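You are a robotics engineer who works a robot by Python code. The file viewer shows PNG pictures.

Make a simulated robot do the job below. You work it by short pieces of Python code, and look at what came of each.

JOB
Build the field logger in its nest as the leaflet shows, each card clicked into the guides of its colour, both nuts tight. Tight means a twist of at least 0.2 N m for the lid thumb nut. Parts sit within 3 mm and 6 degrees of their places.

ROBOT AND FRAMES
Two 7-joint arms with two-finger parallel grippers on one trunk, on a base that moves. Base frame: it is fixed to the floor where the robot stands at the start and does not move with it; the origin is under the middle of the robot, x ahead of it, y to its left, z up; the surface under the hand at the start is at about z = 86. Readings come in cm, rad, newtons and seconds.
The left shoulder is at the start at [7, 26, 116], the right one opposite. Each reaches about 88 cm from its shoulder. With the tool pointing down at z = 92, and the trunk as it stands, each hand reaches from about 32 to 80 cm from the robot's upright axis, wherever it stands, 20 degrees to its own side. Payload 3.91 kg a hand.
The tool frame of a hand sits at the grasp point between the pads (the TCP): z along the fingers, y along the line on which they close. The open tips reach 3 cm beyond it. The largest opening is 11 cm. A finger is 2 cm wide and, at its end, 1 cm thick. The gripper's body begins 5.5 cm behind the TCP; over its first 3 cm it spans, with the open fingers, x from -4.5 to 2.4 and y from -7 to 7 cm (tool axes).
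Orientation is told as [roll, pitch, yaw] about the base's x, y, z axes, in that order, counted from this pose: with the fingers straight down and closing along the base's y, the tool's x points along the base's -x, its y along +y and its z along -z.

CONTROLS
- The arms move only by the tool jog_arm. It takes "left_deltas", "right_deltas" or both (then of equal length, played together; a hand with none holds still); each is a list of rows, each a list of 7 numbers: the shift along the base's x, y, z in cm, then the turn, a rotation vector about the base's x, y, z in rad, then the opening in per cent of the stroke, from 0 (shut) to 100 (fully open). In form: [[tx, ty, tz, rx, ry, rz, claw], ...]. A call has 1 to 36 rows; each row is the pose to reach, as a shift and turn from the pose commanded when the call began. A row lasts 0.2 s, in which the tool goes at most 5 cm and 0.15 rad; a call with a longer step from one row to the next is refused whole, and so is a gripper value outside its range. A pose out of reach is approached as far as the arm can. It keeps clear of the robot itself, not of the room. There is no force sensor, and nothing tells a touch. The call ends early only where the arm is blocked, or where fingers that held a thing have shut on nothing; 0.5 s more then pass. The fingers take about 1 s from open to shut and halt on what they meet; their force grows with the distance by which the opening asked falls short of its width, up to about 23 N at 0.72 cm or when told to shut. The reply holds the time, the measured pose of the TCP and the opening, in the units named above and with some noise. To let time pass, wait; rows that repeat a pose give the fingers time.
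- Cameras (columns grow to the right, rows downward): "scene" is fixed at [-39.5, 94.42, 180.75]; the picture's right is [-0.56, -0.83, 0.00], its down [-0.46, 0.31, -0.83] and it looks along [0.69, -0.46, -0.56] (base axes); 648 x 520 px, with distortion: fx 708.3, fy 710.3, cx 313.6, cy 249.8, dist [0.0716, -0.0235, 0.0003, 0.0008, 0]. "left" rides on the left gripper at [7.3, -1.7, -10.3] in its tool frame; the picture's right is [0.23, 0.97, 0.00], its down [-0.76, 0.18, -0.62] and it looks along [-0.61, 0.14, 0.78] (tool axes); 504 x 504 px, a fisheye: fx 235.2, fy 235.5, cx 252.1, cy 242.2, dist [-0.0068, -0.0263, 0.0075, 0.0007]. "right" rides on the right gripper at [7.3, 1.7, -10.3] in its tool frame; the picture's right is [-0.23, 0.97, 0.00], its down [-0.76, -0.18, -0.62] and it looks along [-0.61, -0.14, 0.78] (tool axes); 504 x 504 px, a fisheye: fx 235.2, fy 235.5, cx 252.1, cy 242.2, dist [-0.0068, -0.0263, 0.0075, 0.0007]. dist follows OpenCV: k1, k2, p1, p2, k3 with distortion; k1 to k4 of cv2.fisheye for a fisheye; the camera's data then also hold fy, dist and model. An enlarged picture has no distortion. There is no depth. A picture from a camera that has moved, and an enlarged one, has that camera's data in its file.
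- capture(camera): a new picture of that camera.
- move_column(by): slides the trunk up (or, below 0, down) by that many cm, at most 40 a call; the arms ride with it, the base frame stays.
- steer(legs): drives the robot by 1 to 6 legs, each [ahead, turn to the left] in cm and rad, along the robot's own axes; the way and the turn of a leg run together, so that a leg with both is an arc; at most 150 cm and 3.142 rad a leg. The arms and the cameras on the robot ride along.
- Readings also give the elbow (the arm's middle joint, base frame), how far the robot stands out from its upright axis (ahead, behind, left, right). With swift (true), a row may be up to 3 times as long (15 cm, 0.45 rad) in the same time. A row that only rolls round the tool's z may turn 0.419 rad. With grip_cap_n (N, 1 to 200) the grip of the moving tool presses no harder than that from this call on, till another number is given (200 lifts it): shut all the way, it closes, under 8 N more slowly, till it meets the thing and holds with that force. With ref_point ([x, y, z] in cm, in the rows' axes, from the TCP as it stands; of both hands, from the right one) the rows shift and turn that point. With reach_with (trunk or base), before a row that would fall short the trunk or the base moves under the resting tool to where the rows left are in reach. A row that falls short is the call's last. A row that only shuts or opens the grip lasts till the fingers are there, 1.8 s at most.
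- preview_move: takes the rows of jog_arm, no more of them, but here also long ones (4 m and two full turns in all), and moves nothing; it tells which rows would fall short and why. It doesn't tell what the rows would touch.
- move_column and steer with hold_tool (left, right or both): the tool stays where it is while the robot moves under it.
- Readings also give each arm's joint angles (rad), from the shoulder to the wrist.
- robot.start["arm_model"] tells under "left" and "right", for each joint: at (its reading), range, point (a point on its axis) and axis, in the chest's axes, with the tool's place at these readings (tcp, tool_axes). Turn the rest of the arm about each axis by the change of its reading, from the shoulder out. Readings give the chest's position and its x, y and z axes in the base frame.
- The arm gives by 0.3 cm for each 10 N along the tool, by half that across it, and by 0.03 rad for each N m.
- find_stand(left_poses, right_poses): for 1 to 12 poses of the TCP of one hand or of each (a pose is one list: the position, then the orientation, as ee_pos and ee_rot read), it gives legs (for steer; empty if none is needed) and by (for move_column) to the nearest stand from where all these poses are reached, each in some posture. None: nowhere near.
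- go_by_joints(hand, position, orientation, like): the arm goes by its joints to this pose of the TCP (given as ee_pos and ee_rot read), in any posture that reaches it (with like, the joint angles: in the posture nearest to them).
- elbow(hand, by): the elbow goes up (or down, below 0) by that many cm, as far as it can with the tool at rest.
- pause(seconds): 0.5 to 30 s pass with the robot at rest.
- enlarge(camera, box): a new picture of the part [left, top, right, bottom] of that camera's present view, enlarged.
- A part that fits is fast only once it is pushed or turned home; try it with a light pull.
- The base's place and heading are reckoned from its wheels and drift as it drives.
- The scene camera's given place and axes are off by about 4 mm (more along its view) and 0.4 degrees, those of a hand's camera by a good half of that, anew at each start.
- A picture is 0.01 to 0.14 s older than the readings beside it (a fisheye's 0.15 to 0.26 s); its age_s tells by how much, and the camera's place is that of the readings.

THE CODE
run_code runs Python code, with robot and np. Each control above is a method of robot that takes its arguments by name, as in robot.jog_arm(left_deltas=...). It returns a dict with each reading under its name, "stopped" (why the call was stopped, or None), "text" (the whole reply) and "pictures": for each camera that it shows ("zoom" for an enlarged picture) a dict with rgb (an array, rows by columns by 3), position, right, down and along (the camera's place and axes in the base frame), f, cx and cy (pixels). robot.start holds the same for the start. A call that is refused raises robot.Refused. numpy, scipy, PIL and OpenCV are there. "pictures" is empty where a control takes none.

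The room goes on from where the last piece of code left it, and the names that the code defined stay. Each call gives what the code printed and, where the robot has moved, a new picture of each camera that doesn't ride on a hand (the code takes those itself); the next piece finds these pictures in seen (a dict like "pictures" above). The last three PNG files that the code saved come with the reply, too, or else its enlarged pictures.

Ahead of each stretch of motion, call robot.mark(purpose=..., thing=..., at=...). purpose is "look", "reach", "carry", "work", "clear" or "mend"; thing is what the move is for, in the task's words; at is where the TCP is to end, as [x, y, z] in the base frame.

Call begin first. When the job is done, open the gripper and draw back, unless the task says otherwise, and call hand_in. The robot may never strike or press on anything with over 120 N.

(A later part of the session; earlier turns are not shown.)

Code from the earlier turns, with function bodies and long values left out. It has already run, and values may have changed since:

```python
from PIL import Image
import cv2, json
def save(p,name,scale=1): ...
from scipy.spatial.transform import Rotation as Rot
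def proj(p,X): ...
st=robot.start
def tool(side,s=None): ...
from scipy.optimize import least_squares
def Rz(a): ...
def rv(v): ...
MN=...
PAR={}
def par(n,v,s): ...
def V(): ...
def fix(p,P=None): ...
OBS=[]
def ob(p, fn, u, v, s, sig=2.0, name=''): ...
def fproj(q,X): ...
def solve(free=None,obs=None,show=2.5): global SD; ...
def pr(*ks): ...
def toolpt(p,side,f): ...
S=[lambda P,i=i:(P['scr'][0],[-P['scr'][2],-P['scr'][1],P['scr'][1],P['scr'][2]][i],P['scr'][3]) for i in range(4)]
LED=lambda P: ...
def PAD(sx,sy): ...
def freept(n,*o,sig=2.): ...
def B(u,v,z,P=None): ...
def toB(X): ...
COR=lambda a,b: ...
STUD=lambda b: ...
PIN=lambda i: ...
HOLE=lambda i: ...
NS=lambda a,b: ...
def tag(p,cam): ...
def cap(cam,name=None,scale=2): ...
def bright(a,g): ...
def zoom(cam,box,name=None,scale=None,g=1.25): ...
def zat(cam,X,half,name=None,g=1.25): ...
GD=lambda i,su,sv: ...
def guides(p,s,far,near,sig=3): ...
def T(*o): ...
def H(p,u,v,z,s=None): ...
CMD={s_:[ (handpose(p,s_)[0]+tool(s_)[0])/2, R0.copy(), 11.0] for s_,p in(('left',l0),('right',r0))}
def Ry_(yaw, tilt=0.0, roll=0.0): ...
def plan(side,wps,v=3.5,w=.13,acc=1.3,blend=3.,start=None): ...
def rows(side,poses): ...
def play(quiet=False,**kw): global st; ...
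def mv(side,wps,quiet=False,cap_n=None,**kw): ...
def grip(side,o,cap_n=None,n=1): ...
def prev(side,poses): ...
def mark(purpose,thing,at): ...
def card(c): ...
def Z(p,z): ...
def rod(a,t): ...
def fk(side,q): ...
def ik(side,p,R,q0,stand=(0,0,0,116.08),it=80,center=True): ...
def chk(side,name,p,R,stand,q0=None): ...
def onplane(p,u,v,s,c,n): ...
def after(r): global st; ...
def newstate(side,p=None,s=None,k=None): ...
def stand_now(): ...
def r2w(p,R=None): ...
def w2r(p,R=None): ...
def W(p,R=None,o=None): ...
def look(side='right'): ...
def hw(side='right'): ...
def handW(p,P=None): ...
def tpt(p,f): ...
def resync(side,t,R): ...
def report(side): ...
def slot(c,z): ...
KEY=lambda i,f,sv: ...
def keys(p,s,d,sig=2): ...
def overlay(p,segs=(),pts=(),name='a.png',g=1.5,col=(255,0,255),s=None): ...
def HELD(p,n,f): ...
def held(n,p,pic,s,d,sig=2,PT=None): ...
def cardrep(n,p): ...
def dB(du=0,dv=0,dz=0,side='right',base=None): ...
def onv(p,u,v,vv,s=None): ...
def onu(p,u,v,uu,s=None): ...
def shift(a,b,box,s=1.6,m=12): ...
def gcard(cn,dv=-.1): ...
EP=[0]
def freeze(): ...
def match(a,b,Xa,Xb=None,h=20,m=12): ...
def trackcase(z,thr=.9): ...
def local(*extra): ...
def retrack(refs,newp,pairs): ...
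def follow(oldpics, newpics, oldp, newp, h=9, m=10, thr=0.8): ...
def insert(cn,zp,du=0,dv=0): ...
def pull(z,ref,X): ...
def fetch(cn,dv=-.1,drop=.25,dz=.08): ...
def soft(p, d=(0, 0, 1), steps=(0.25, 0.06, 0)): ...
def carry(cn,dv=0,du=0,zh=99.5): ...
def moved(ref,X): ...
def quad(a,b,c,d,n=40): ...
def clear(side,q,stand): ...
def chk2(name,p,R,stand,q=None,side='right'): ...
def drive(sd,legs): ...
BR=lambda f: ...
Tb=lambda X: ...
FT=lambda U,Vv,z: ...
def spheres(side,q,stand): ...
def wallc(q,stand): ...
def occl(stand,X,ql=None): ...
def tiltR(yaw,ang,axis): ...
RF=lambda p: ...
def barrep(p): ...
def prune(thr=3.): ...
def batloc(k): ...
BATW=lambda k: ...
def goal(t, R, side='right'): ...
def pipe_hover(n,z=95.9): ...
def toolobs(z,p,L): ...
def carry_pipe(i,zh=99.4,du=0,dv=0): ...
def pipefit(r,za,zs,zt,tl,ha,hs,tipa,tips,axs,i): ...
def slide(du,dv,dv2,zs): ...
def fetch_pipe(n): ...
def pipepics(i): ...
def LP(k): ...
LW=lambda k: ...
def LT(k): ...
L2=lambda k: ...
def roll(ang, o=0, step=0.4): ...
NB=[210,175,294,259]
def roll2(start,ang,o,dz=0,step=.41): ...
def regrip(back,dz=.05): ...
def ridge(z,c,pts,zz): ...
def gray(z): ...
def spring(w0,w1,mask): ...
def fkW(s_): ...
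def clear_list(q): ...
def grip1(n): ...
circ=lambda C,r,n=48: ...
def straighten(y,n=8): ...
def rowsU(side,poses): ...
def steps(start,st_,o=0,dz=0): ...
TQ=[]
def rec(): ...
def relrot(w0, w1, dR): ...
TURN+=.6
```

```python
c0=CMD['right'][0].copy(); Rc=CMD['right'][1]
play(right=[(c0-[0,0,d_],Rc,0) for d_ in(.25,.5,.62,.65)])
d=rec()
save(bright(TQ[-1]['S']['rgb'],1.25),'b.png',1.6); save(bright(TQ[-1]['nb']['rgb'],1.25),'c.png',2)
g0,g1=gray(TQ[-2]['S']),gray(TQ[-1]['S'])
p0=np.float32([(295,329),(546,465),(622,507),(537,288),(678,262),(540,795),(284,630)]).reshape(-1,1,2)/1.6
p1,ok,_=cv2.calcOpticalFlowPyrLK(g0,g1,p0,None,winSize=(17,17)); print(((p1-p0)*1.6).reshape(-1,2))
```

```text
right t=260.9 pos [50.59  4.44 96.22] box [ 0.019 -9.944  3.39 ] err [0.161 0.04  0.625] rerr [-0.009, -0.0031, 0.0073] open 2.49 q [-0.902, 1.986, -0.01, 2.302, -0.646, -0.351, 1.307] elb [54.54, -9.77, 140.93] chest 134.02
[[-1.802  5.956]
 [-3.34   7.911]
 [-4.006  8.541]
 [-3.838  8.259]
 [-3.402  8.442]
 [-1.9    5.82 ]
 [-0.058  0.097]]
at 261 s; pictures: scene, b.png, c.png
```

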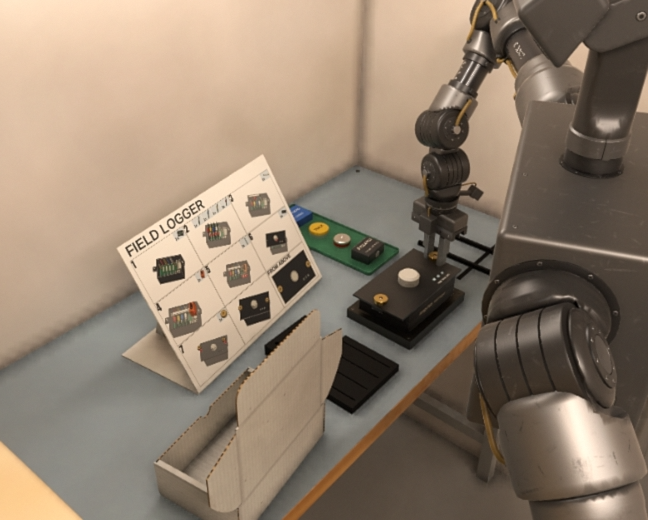

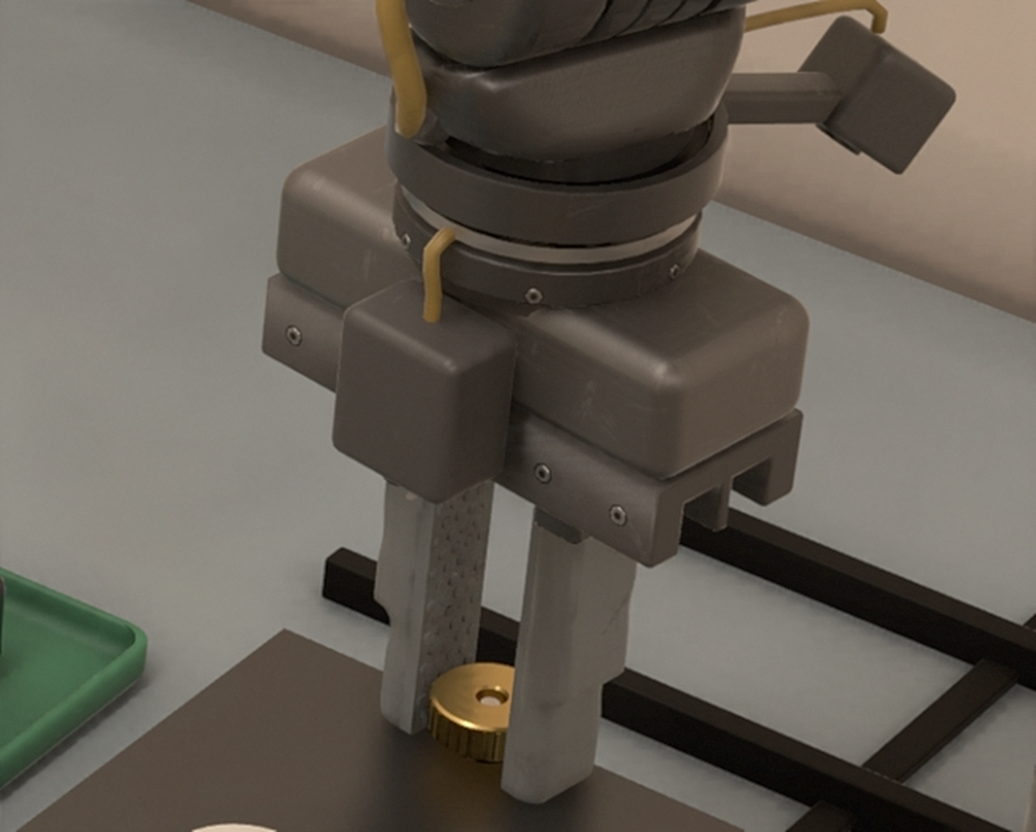

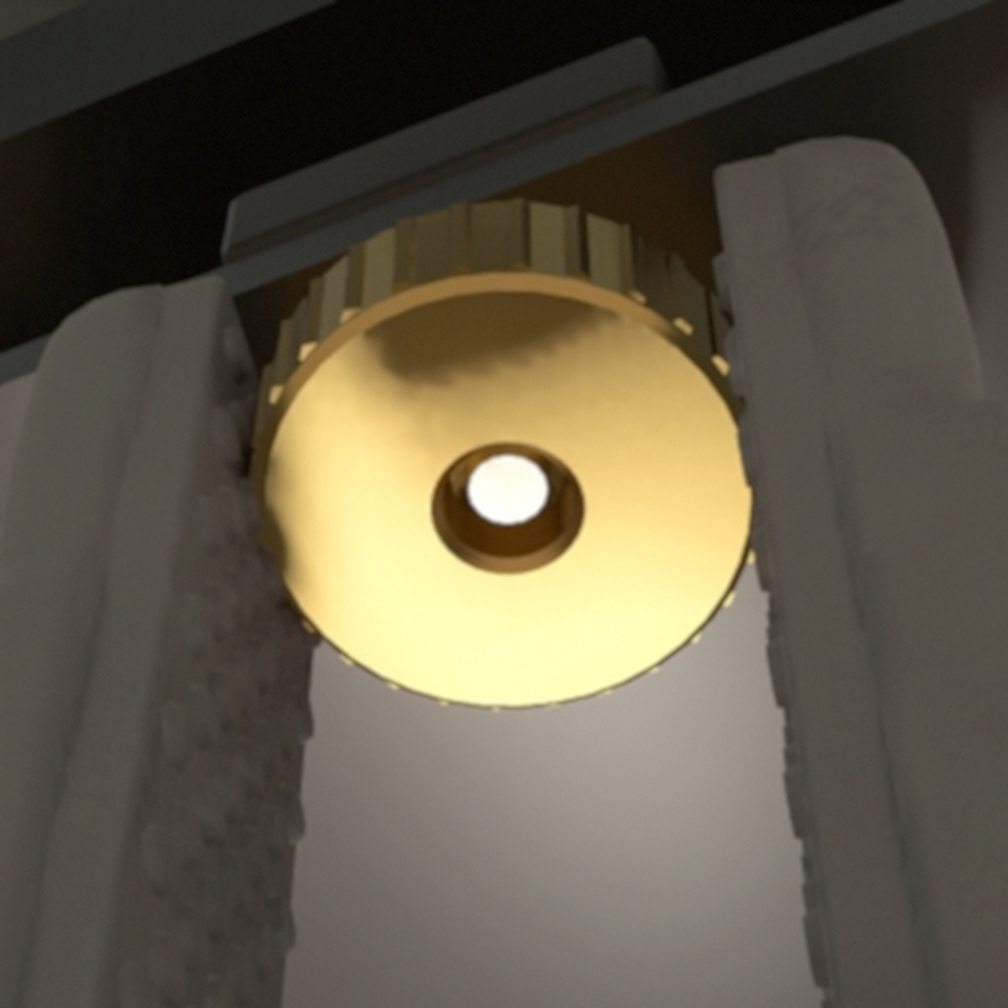

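```python
a=TQ[-2]['s']; b=zat('scene',B(0,-9.67,1.5),14)
Image.fromarray(np.hstack([bright(a['rgb'],1.6),bright(b['rgb'],1.6)])).resize((1728,693),Image.LANCZOS).save('a.png')
zb_=zoom('right',NB,'b.png'); print(zb_['age_s'],b['age_s'],TQ[-1]['nb']['age_s'])
print(PAR['pad'])
print(robot.start['text'])
print({k:v for k,v in robot.start.items() if k not in('pictures','text','arm_model')})
```

```text
0.206 0.107 0.206
[array([0.968, 5.552, 2.91 ]), array([0.96, 5.52, 3.  ]), array([0.1 , 0.05, 0.15])]
clock: 0.0
left_ee_pos: [42.7, 45.4, 115.52]
left_ee_rot: [0.0, 0.001, 0.0]
left_opening: 11.0
left_joint angles: [-0.269, 2.433, 0.353, 1.864, -1.227, 0.763, 2.283]
left_elbow: [17.42, 49.65, 143.45]
right_ee_pos: [45.63, 3.48, 115.13]
right_ee_rot: [0.0, -0.001, 0.0]
right_opening: 11.03
right_joint angles: [2.445, -0.108, -1.969, 1.545, -1.07, 0.88, -3.009]
right_elbow: [31.9, -19.13, 143.97]
trunk travel left (down, up): [-67.0, 27.0]
robot x, y, heading: [-0.33, -0.05, 0.002]
stands out: [50.3, 28.4, 58.0, 32.3]
chest position: [0.07, 0.04, 116.08]
chest axes: [[1.0, 0.0, -0.0001], [0.0, 1.0, -0.0002], [0.0001, 0.0002, 1.0]]
{'stopped': None, 'clock': 0.0, 'left_ee_pos': [42.7, 45.4, 115.52], 'left_ee_rot': [0.0, 0.001, 0.0], 'left_opening': 11.0, 'left_joint angles': [-0.269, 2.433, 0.353, 1.864, -1.227, 0.763, 2.283], 'left_elbow': [17.42, 49.65, 143.45], 'right_ee_pos': [45.63, 3.48, 115.13], 'right_ee_rot': [0.0, -0.001, 0.0], 'right_opening': 11.03, 'right_joint angles': [2.445, -0.108, -1.969, 1.545, -1.07, 0.88, -3.009], 'right_elbow': [31.9, -19.13, 143.97], 'trunk travel left (down, up)': [-67.0, 27.0], 'robot x, y, heading': [-0.33, -0.05, 0.002], 'stands out': [50.3, 28.4, 58.0, 32.3], 'chest position': [0.07, 0.04, 116.08], 'chest axes': [[1.0, 0.0, -0.0001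], [0.0, 1.0, -0.0002], [0.0001, 0.0002, 1.0]]}
at 261 s; pictures: a.png, b.png
```

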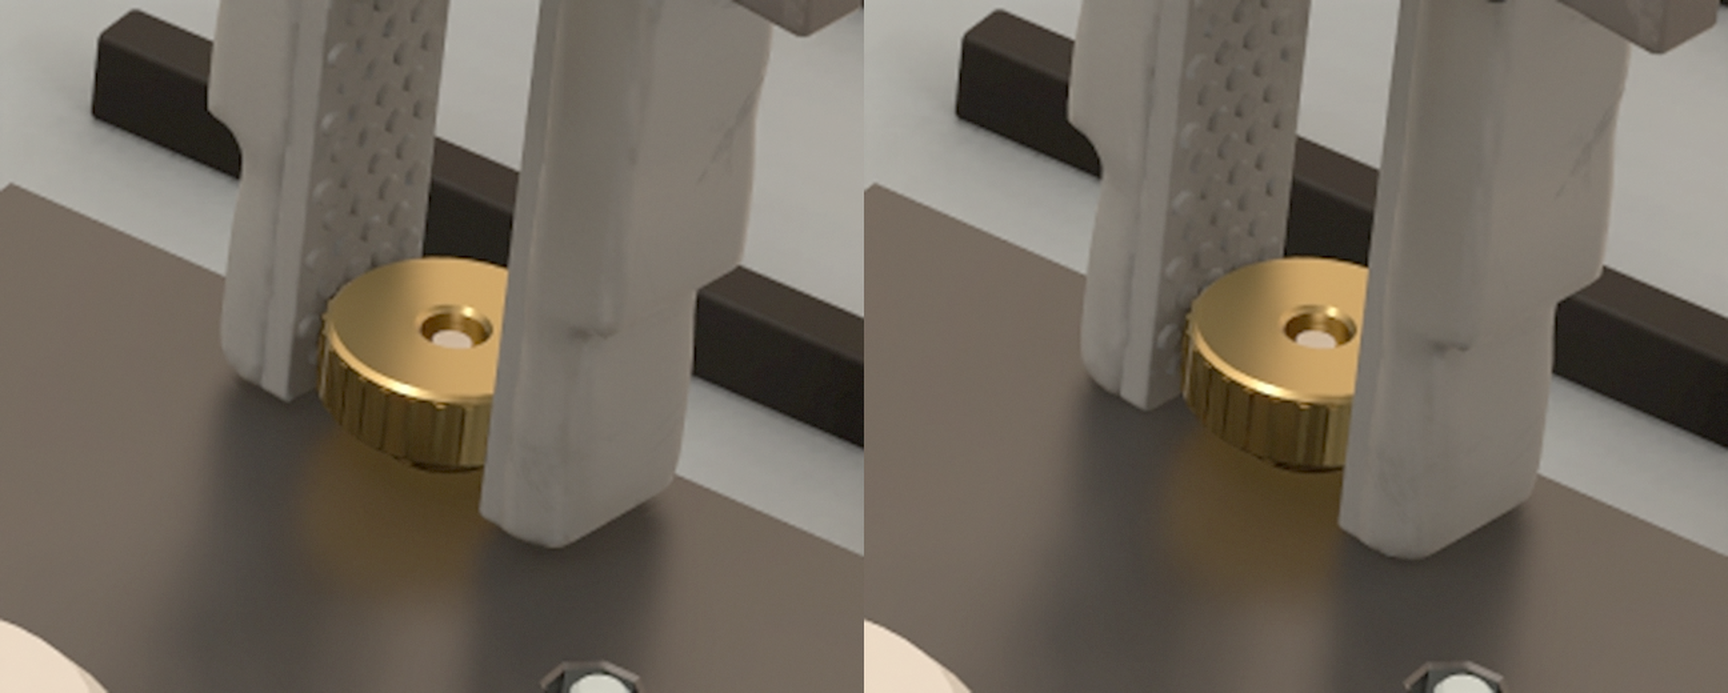

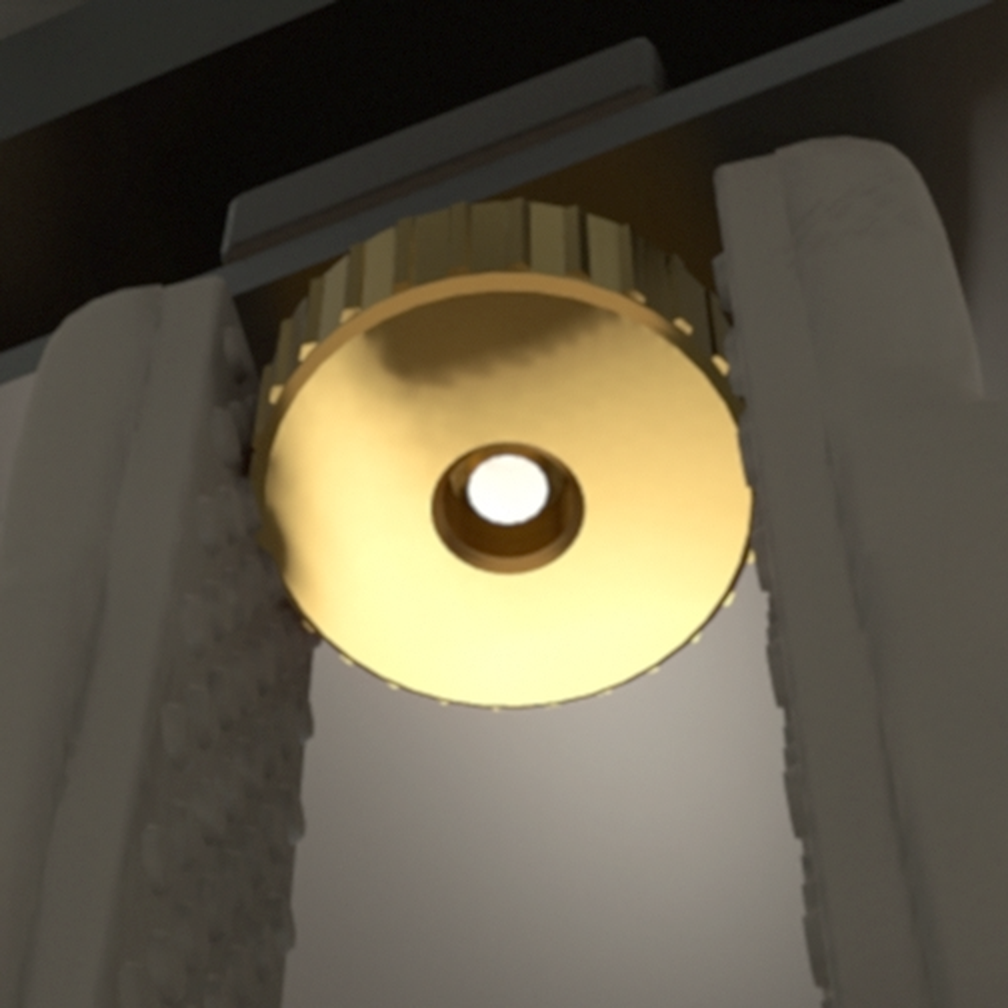

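```python
freeze()
SB=[(lambda P,f=f:np.array(f(P))*[-1,1,1]) for f in S]
print([np.round(f(V()),2) for f in S])
par('n1f',B(0,-9.67,1.78),[.03,.03,.02])
for d,scr,hc in [(TQ[-3],[(298,402),(396,417),(636,452),(736,466)],(507,486)),(TQ[-2],[(295,329),None,(546,465),(622,507)],(511,504.5)),(TQ[-1],[(293.2,335),None,(542.7,472.9),(618,515.5)],(508.5,508))]:
    for f,uv in zip(SB,scr):
        if uv: ob(d['S'],tpt(d['r'],f),*uv,1.6,1.2,'back')
    ob(d['nb'],'n1f',*hc,2,2)
ob(TQ[-3]['S'],'n1f',491,695,1.6,1.2)
solve(free={'n1f'}|{'n_right%d'%d['r']['k'] for d in TQ[-3:]},obs=OBS[EP[-1]:])
print(toB(PAR['n1f'][0]))
for d in TQ[-3:]:
    t,R=handW(d['r']); print(toB(t),R.T@(PAR['n1f'][0]-t))
print('cmd',toB(r2w(CMD['right'][0])[0]))
```

```text
[array([ 2.34, -4.57, -6.45]), array([ 2.34, -2.51, -6.45]), array([ 2.34,  2.51, -6.45]), array([ 2.34,  4.57, -6.45])]
rms 0.38058409709475427
[-0.029 -9.792  1.747]
[-0.038 -9.775  3.534] [0.013 0.001 1.787]
[-0.036 -9.849  3.478] [-0.068  0.003  1.731]
[-0.027 -9.783  3.349] [-0.006  0.004  1.602]
cmd [-0.147 -9.938  2.765]
at 261 s; pictures: none, as the robot has not moved
```

```python
c0=CMD['right'][0].copy(); Rc=CMD['right'][1]
mark('work','thumb nut',c0+[0,0,1.05])
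play(right=[(c0+[0,0,.5],Rc,0),(c0+[0,0,.5],Rc,3.2),(c0+[0,0,1.0],Rc,3.2),(c0+[0,0,1.05],Rc,3.2),(c0+[0,0,1.05],Rc,0)])
d0=rec(); c1=CMD['right'][0].copy()
g0=gray(d0['s']); m=np.zeros_like(g0); m[20:200,215:320]=255
pp=cv2.goodFeaturesToTrack(g0,30,.02,6,mask=m)
ppc=(proj(fix(d0['s']),B(0,-9.67,2))[0]-proj(fix(d0['s']),B(0,-9.67,3))[0])[1]
def slip(d):
    p1,ok,_=cv2.calcOpticalFlowPyrLK(g0,gray(d['s']),pp,None,winSize=(41,41)); return np.median((p1-pp).reshape(-1,2),0)/ppc
dep=0
for tgt_ in(.3,.5,.7):
    play(right=[(c1-[0,0,x],Rc,0) for x in np.linspace(dep,tgt_,5)[1:]]); dep=tgt_
    d=rec(); s_l=slip(d); print(dep,'slip',s_l)
    if s_l[1]>.07: break
Image.fromarray(np.hstack([bright(d0['s']['rgb'],1.6),bright(d['s']['rgb'],1.6)])).resize((1728,693),Image.LANCZOS).save('a.png')
Image.fromarray(np.hstack([d0['nb']['rgb'],d['nb']['rgb']])).resize((1728,864),Image.LANCZOS).save('b.png')
```

```text
right t=263.3 pos [50.48  4.56 96.78] box [-0.053 -9.798  3.95 ] err [0.051 0.16  0.135] rerr [-0.003, 0.0057, 0.0053] open 2.49 q [-0.862, 1.984, -0.028, 2.313, -0.658, -0.333, 1.311] elb [54.54, -10.55, 141.47] chest 133.93
right t=264.2 pos [50.49  4.56 96.78] box [-0.043 -9.801  3.95 ] err [0.061 0.16  0.435] rerr [-0.003, 0.0057, 0.0053] open 2.49 q [-0.862, 1.983, -0.03, 2.309, -0.656, -0.33, 1.306] elb [54.22, -10.34, 141.45] chest 134.0
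0.3 slip [-0.006 -0.003]
right t=265.2 pos [50.48  4.56 96.76] box [-0.053 -9.798  3.93 ] err [0.051 0.16  0.615] rerr [-0.0004, 0.001, 0.0053] open 2.49 q [-0.864, 1.981, -0.028, 2.309, -0.656, -0.335, 1.304] elb [54.12, -10.24, 141.54] chest 133.99
0.5 slip [-0.001 -0.001]
right t=266.0 pos [50.59  4.5  96.69] box [ 0.036 -9.887  3.86 ] err [0.161 0.1   0.745] rerr [-0.003, -0.0024, 0.0043] open 2.49 q [-0.871, 1.981, -0.026, 2.309, -0.654, -0.342, 1.304] elb [54.36, -10.41, 140.95] chest 133.93
0.7 slip [-0.007  0.12 ]
at 266 s; pictures: scene, a.png, b.png
```

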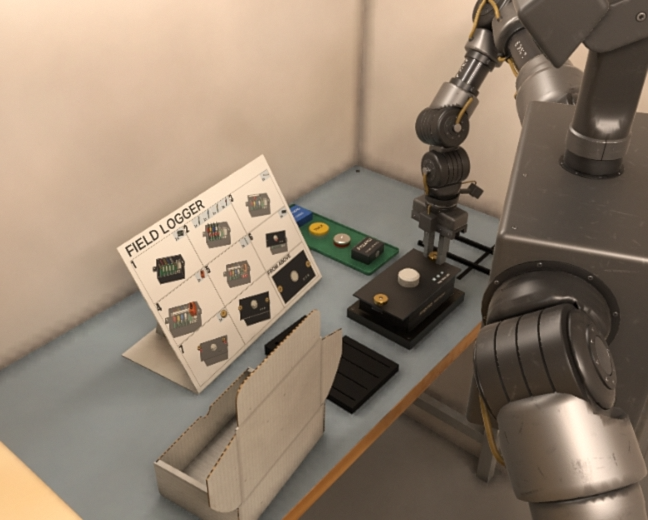

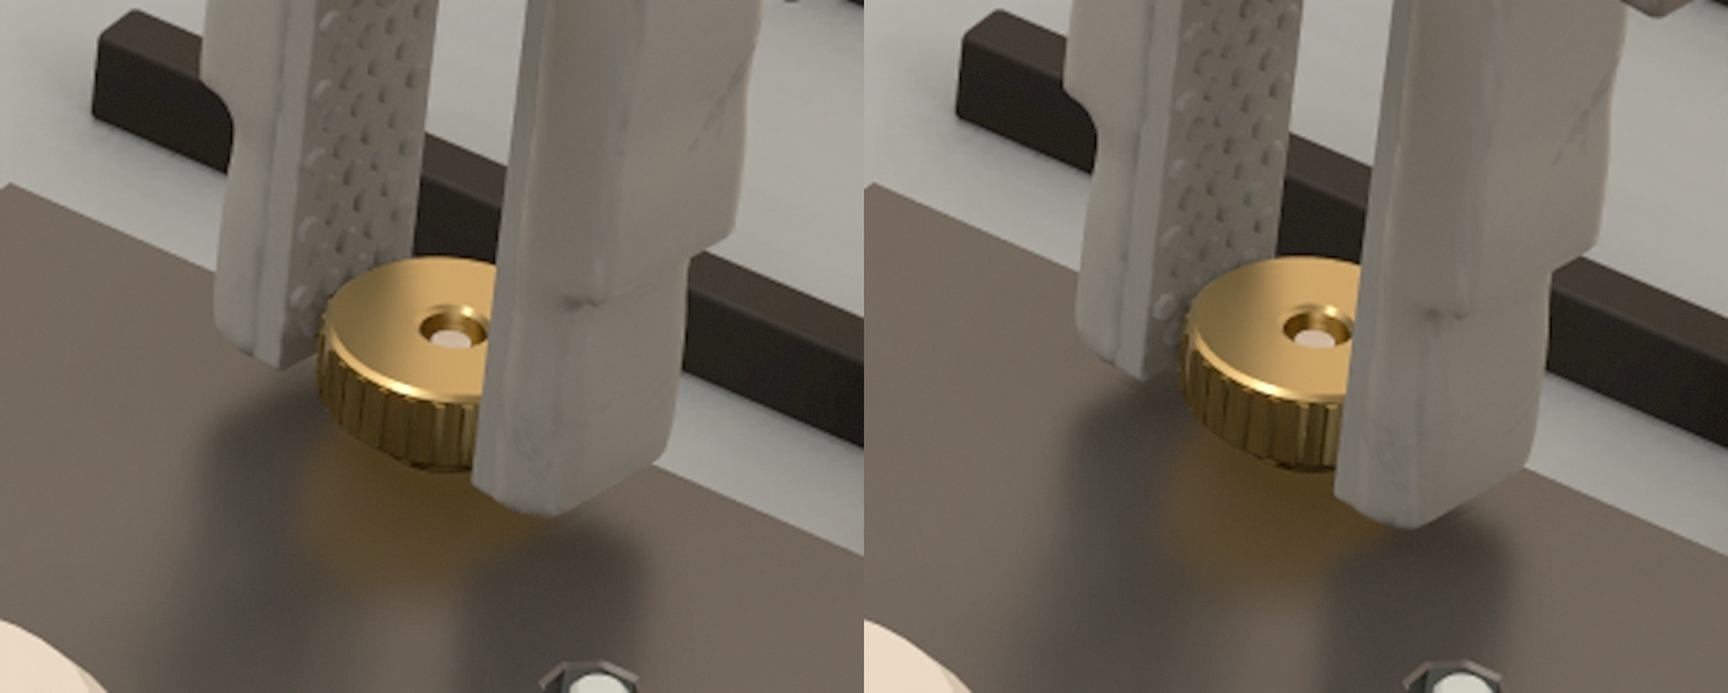

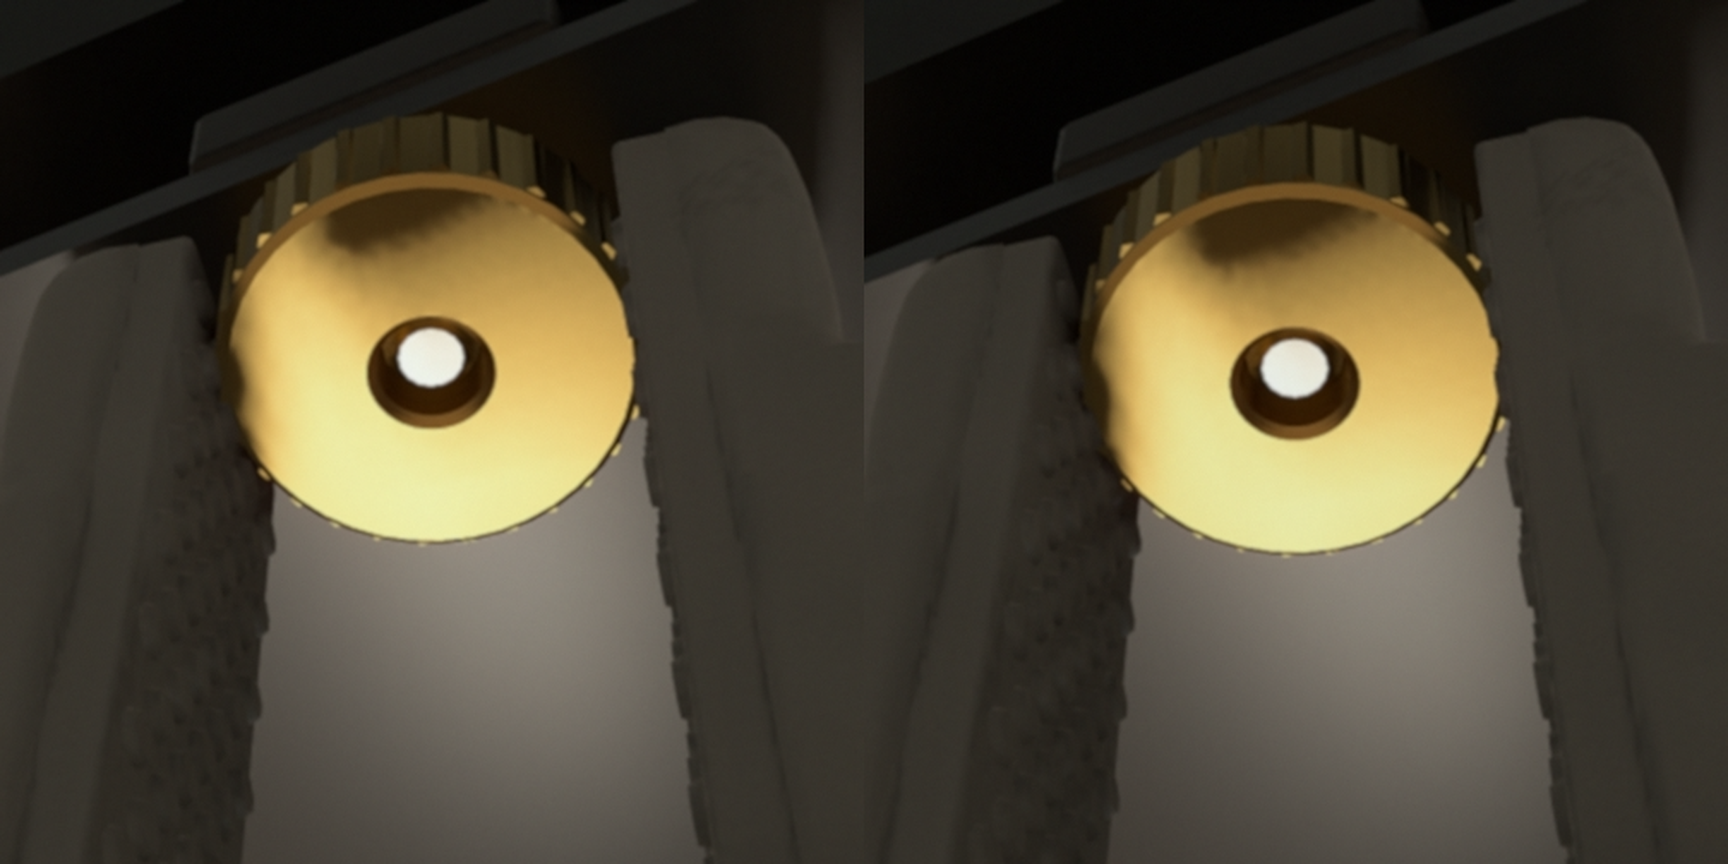

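```python
def pose_rel(w0,w1,m):
    g0,g1=gray(w0),gray(w1); g1=np.clip(g1.astype(float)*g0[m>0].mean()/g1[m>0].mean(),0,255).astype(np.uint8)
    p0=cv2.goodFeaturesToTrack(g0,250,.01,6,mask=m); p1,ok,_=cv2.calcOpticalFlowPyrLK(g0,g1,p0,None,winSize=(15,15))
    p0,p1=p0[ok==1],p1[ok==1]
    M=np.array([w0['right'],w0['down'],w0['along']]).T
    ray=lambda p:(lambda d:d/np.linalg.norm(d,axis=1)[:,None])(np.c_[(p[:,0]-w0['cx'])/w0['f'],(p[:,1]-w0['cy'])/w0['f'],np.ones(len(p))]@M.T)
    return ray(p0),ray(p1),p0
print([round(d['turn'],2) for d in TQ])
save(bright(TQ[5]['w']['rgb'],1.3),'a.png',2); save(bright(TQ[7]['w']['rgb'],1.3),'b.png',2)
for d in TQ: print(d['st']['clock'],d['st']['right_joint angles'],d['st']['right_ee_rot'])
```

```text
[24.85, 25.05, 25.25, 25.45, 25.65, 26.25, 26.25, 26.25, 26.25, 26.25, 26.25]
254.0 [-0.871, 1.977, -0.03, 2.311, -0.649, -0.347, -0.099] [0.001, 0.0, 3.09]
255.3 [-0.869, 1.974, -0.03, 2.313, -0.651, -0.351, 0.098] [-0.002, 0.002, 2.891]
256.2 [-0.867, 1.972, -0.03, 2.314, -0.654, -0.353, 0.298] [-0.003, 0.004, 2.691]
257.4 [-0.873, 1.972, -0.024, 2.311, -0.656, -0.349, 0.499] [-0.002, 0.003, 2.492]
258.3 [-0.876, 1.972, -0.021, 2.311, -0.658, -0.351, 0.7] [-0.001, 0.003, 2.294]
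260.0 [-0.883, 1.981, -0.023, 2.306, -0.648, -0.346, 1.299] [0.0, 0.006, 1.694]
260.9 [-0.902, 1.986, -0.01, 2.302, -0.646, -0.351, 1.307] [-0.002, 0.009, 1.693]
263.3 [-0.862, 1.984, -0.028, 2.313, -0.658, -0.333, 1.311] [0.006, 0.002, 1.691]
264.2 [-0.862, 1.983, -0.03, 2.309, -0.656, -0.33, 1.306] [0.006, 0.002, 1.691]
265.2 [-0.864, 1.981, -0.028, 2.309, -0.656, -0.335, 1.304] [0.001, 0.0, 1.691]
266.0 [-0.871, 1.981, -0.026, 2.309, -0.654, -0.342, 1.304] [-0.002, 0.003, 1.69]
at 266 s; pictures: a.png, b.png
```

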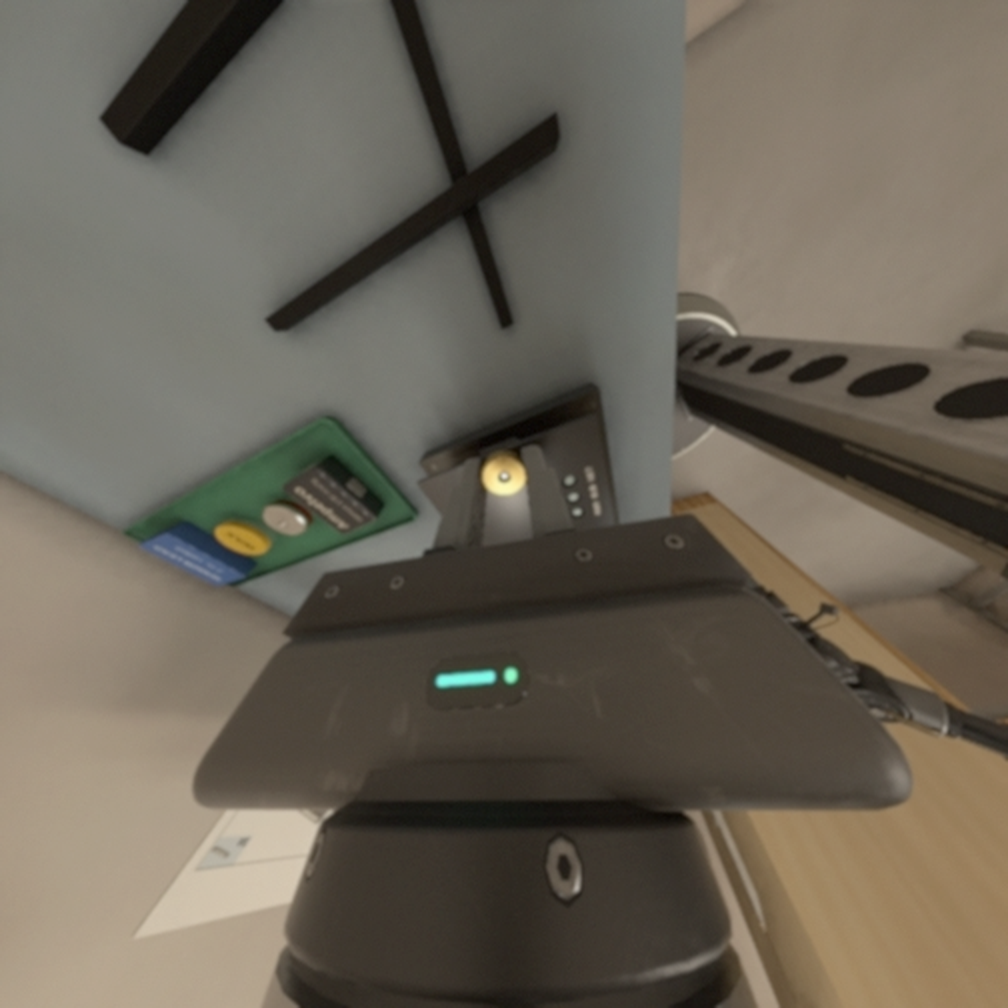

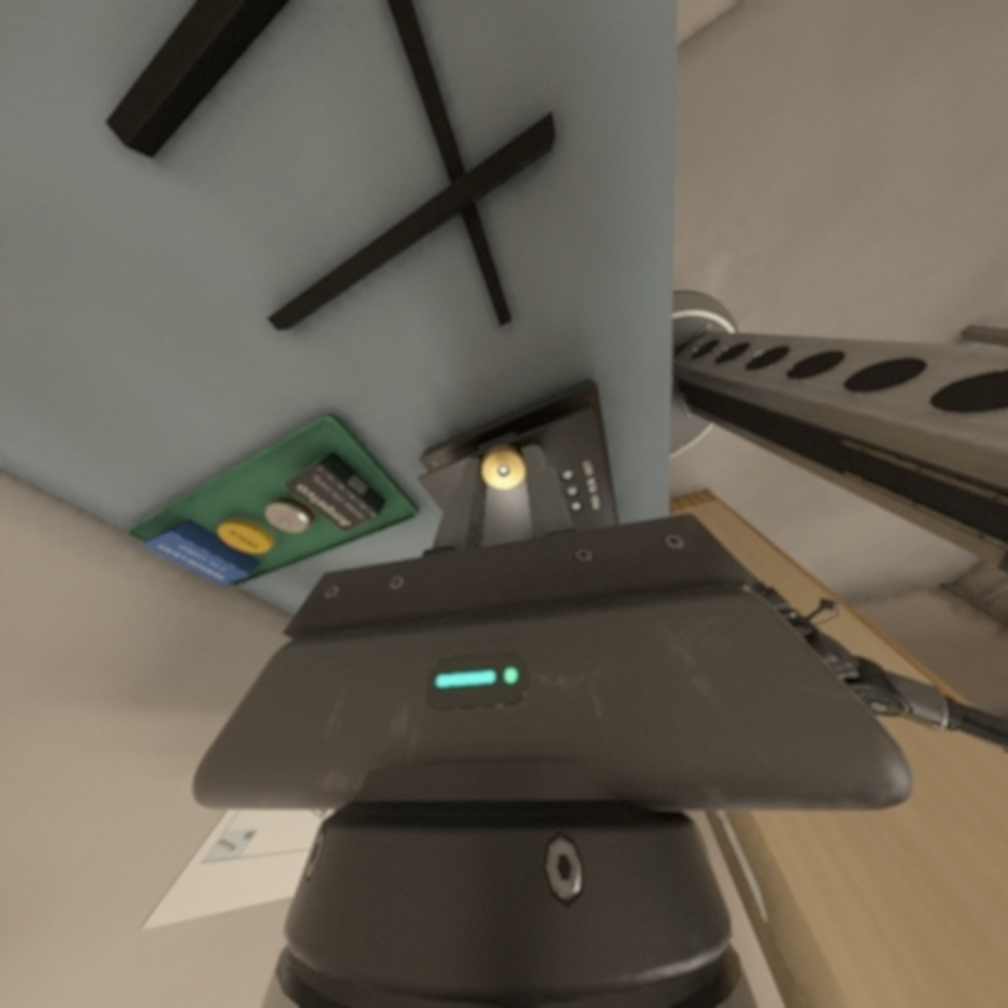

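```python
m=np.zeros((504,504),np.uint8); m[:285,:205]=255; m[:180,:325]=255      # table things
m[140:232,340:375]=255; m[240:258,340:375]=255; m[280:335,440:504]=255; m[150:175,470:504]=255   # far: floor
def rel(i,j):
    a,b,p0=pose_rel(TQ[i]['w'],TQ[j]['w'],m); cz=TQ[i]['w']['position'][2]
    dist=np.where(p0[:,0]<330,(cz-87.)/np.maximum(-a[:,2],.1),np.where(p0[:,1]<235,90.,140.))
    f=lambda x:((lambda d:d/np.linalg.norm(d,axis=1)[:,None])(a*dist[:,None]-x[3:])@rv(x[:3])-b).ravel()/5e-4
    so=least_squares(f,np.zeros(6),loss='cauchy'); sd=np.sqrt(np.diag(np.linalg.inv(so.jac.T@so.jac)))
    return (so.x[:3]*1e3).round(1).tolist(),so.x[3:].round(3).tolist(),len(a),(sd[:3]*1e3).round(2).tolist()
for i,j in[(7,5),(7,6),(7,8),(7,9),(7,10)]: print(i,j,rel(i,j))
q=np.array(st['right_joint angles']); t,R,pts,axs=fk('right',q); print('torque per N up (cm)',np.cross(axs,t-pts)[:,2]); print((axs@Rz(.667).T).round(2))
```

```text
7 5 ([-0.7, -3.7, 6.4], [0.017, -0.16, -0.453], 70, [0.45, 0.19, 0.23])
7 6 ([-4.2, -7.5, -0.9], [-0.087, -0.074, -0.538], 68, [0.52, 0.24, 0.23])
7 8 ([0.7, 0.3, 0.2], [0.011, -0.01, -0.001], 70, [0.29, 0.14, 0.14])
7 9 ([0.8, -1.5, 0.2], [-0.009, -0.006, -0.005], 70, [0.33, 0.16, 0.17])
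7 10 ([0.7, -6.1, 0.5], [-0.062, -0.011, -0.151], 69, [0.38, 0.18, 0.19])
torque per N up (cm) [19.632 13.457 11.633  7.5   -0.077 -0.011  0.   ]
[[ 0.62 -0.79 -0.  ]
 [-0.51 -0.4   0.76]
 [ 0.81 -0.53  0.26]
 [ 0.32  0.76  0.57]
 [ 0.93 -0.14 -0.33]
 [ 0.15  0.99 -0.  ]
 [-0.   -0.   -1.  ]]
at 266 s; pictures: none, as the robot has not moved
```

```python
c2=CMD['right'][0]+[0,0,.56]; Rc=CMD['right'][1]
mark('work','thumb nut',c2)
dA=TQ[-1]
p=[(c2-[0,0,.15],Rc,0),(c2,Rc,0)]+steps((c2,Rc,0),[.415,.285])
play(right=p); TURN+=.7
dB_=rec()
save(bright(dA['nb']['rgb'],1.5),'a.png',2); save(bright(dB_['nb']['rgb'],1.5),'b.png',2)
Image.fromarray(np.hstack([bright(dA['s']['rgb'],1.6),bright(dB_['s']['rgb'],1.6)])).resize((1728,693),Image.LANCZOS).save('c.png')
```

```text
right t=267.3 pos [50.58  4.44 96.69] box [ 0.009 -9.941  3.86 ] err [0.151 0.04  0.185] rerr [-0.0038, -0.0035, 0.0083] open 2.46 q [-0.859, 1.97, -0.028, 2.314, -0.665, -0.347, 2.002] elb [54.4, -10.36, 141.2] chest 134.03
at 267 s; pictures: scene, a.png, b.png, c.png
```

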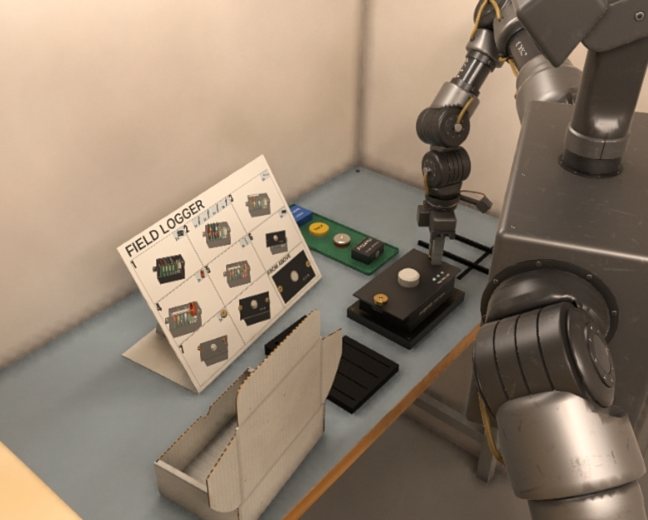

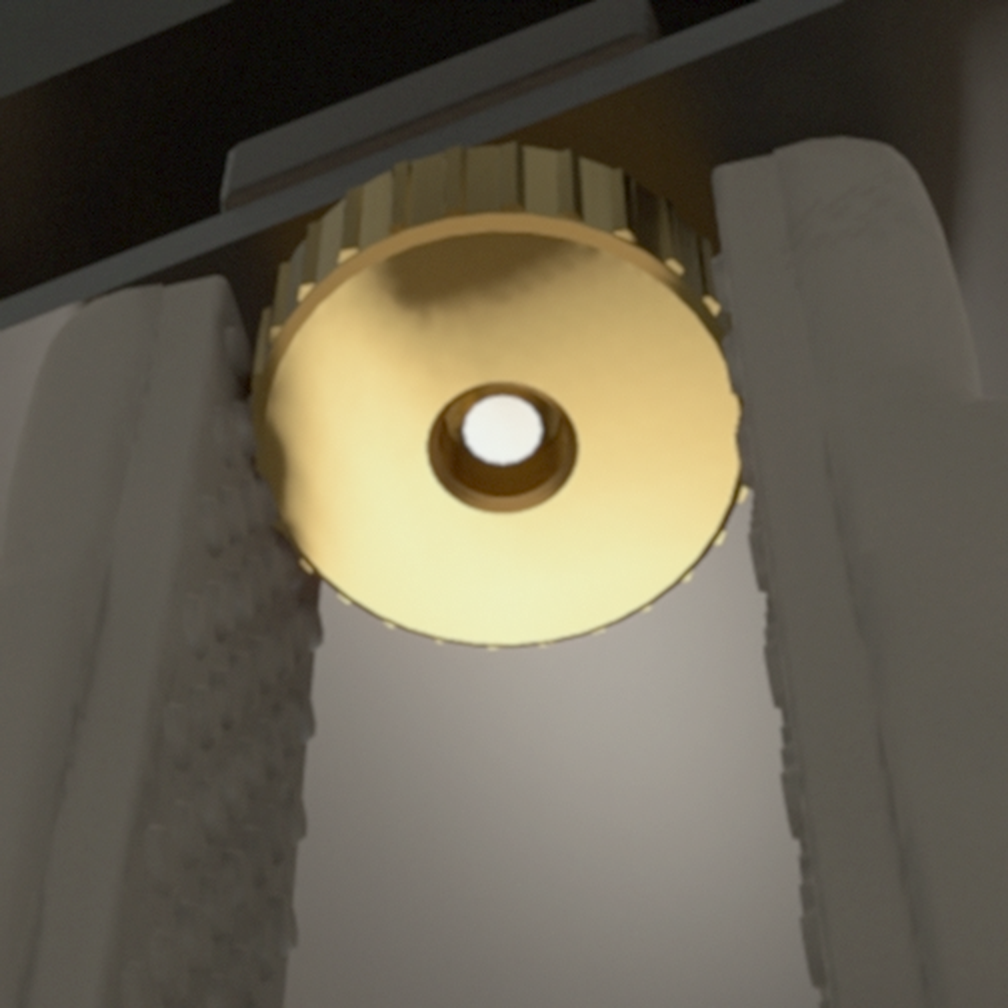

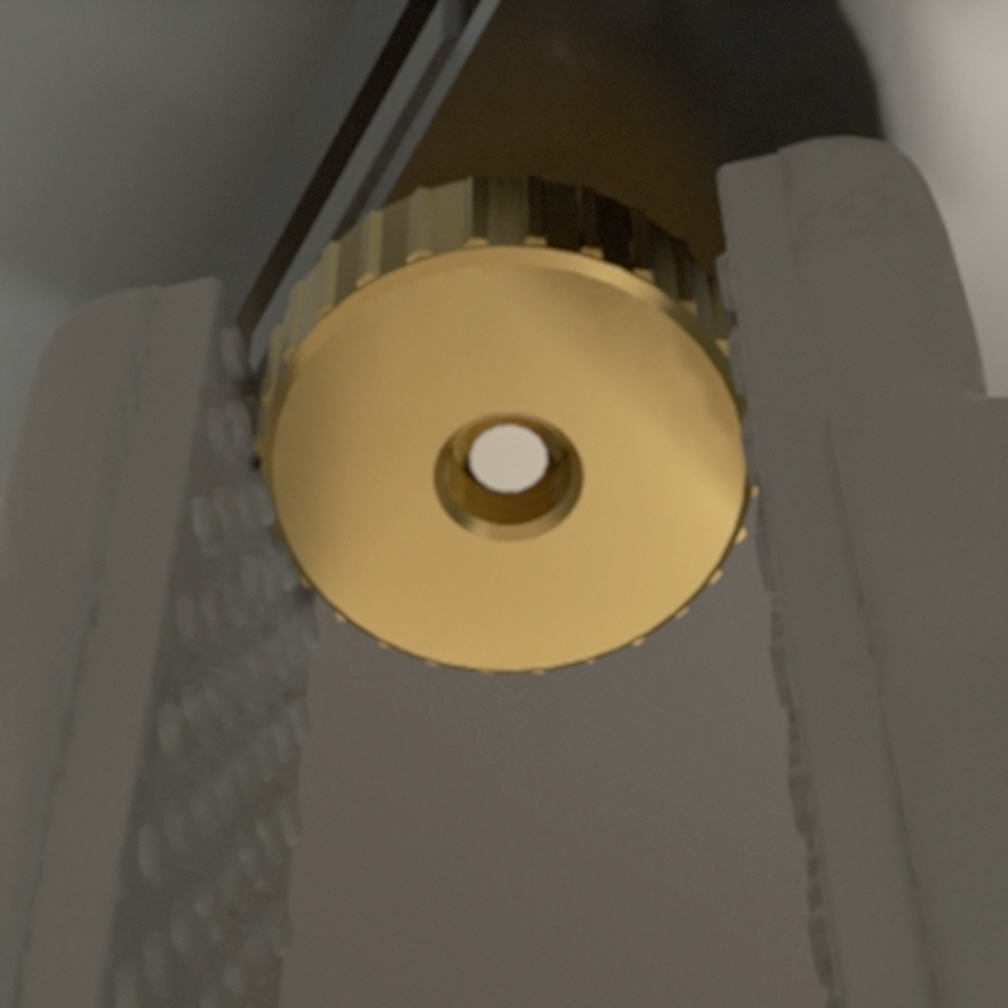

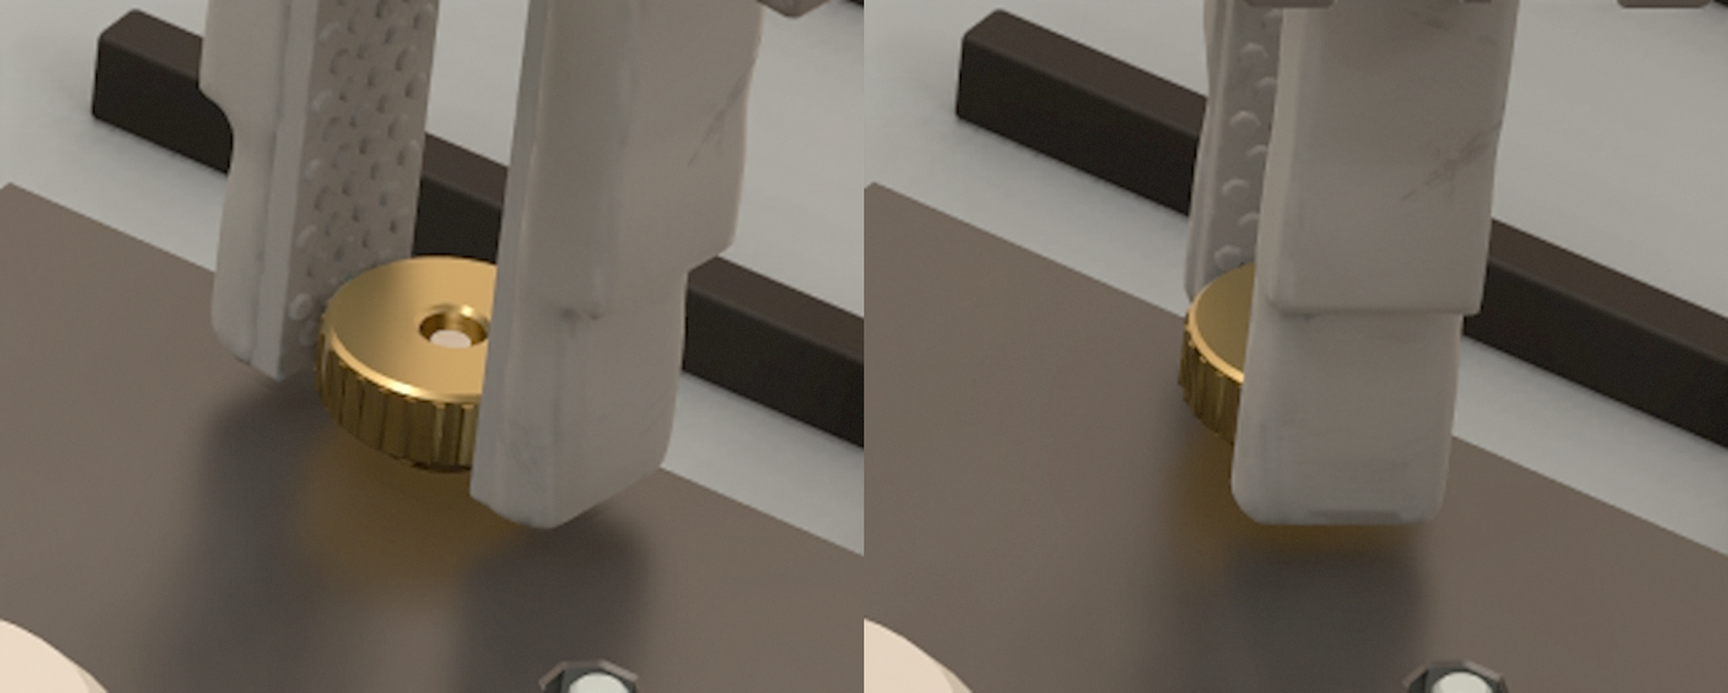

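```python
zz=B(0,0,1.76)[2]; zl_=B(0,0,.39)[2]
def phase(z,c,pts,edge):
    x=ridge(z,c,pts,zz); e_=H(z,*edge[1],zl_)-H(z,*edge[0],zl_); ea=np.arctan2(e_[1],e_[0])
    return round(np.angle(np.exp(28j*(x-ea)).mean())/28,3),round(abs(np.exp(28j*x).mean()),2),round(ea,3)
print(phase(dA['nb'],(503,447),[(346,255),(304,290),(624,234),(674,264),(711,303)],[(0,329),(842,0)]))
print(phase(dB_['nb'],(508,477),[(367,277),(419,254),(476,242),(535,241),(592,253),(644,275)],[(388,202),(501,0)]))
Image.fromarray(np.hstack([bright(d['s']['rgb'],2.0)[215:345,225:300] for d in(dA,dB_)])).resize((1200,1040),Image.LANCZOS).save('a.png')
```

```text
(np.float64(0.022), np.float64(1.0), np.float64(-2.866))
(np.float64(-0.053), np.float64(1.0), np.float64(-2.885))
at 267 s; pictures: a.png
```

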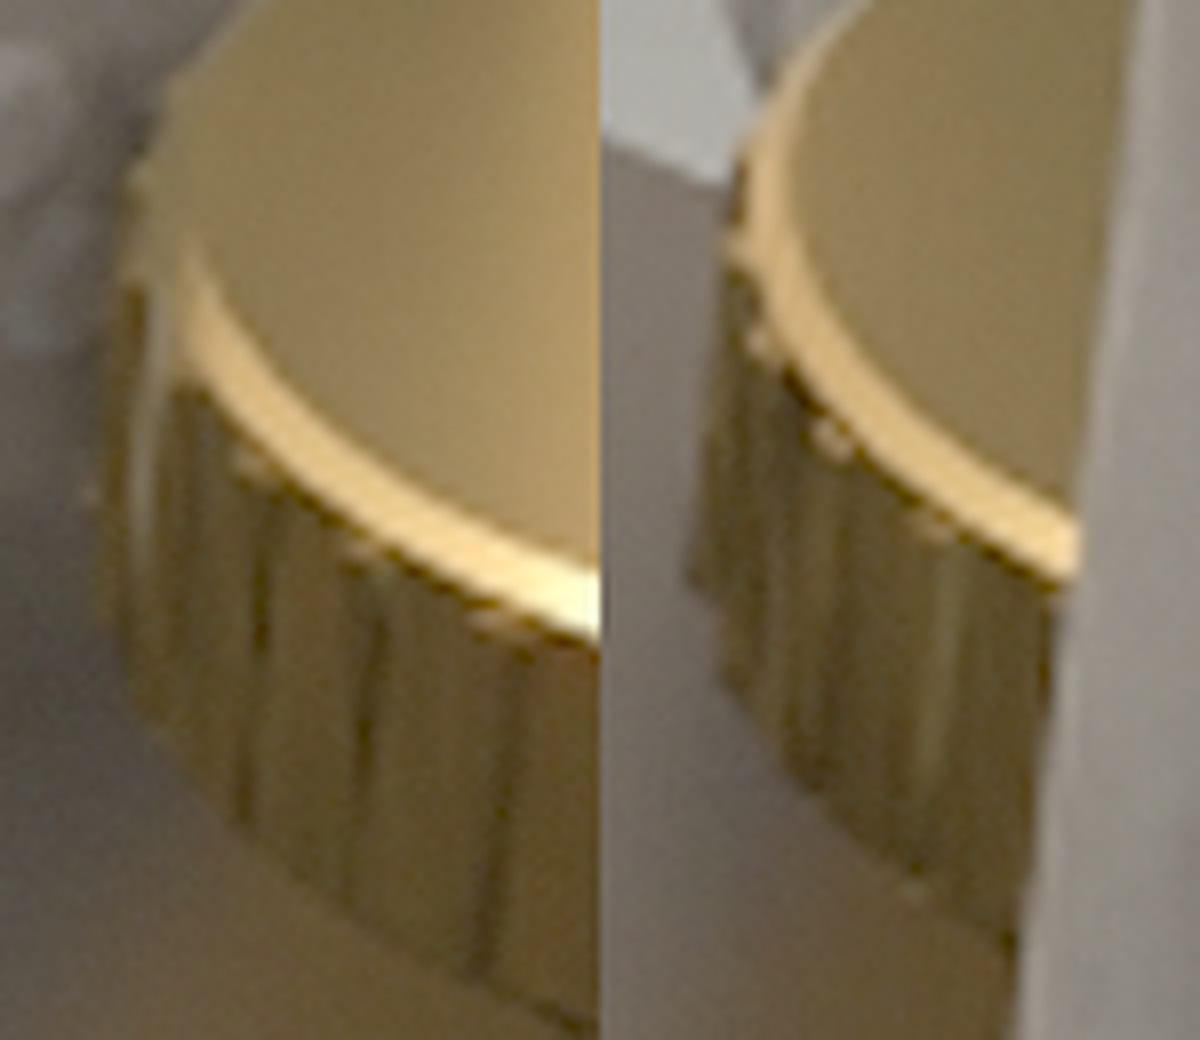

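```python
try:
    play(right=steps(CMD['right'],[.75]),swift=True); TURN+=.75
except robot.Refused as ex:
    print('refused',ex)
dC=rec()
save(bright(dC['nb']['rgb'],1.5),'b.png',2)
Image.fromarray(np.hstack([bright(dB_['s']['rgb'],1.6),bright(dC['s']['rgb'],1.6)])).resize((1728,693),Image.LANCZOS).save('c.png')
```

```text
refused row 1 steps farther than a row can; nothing moved
at 267 s; pictures: scene, b.png, c.png
```

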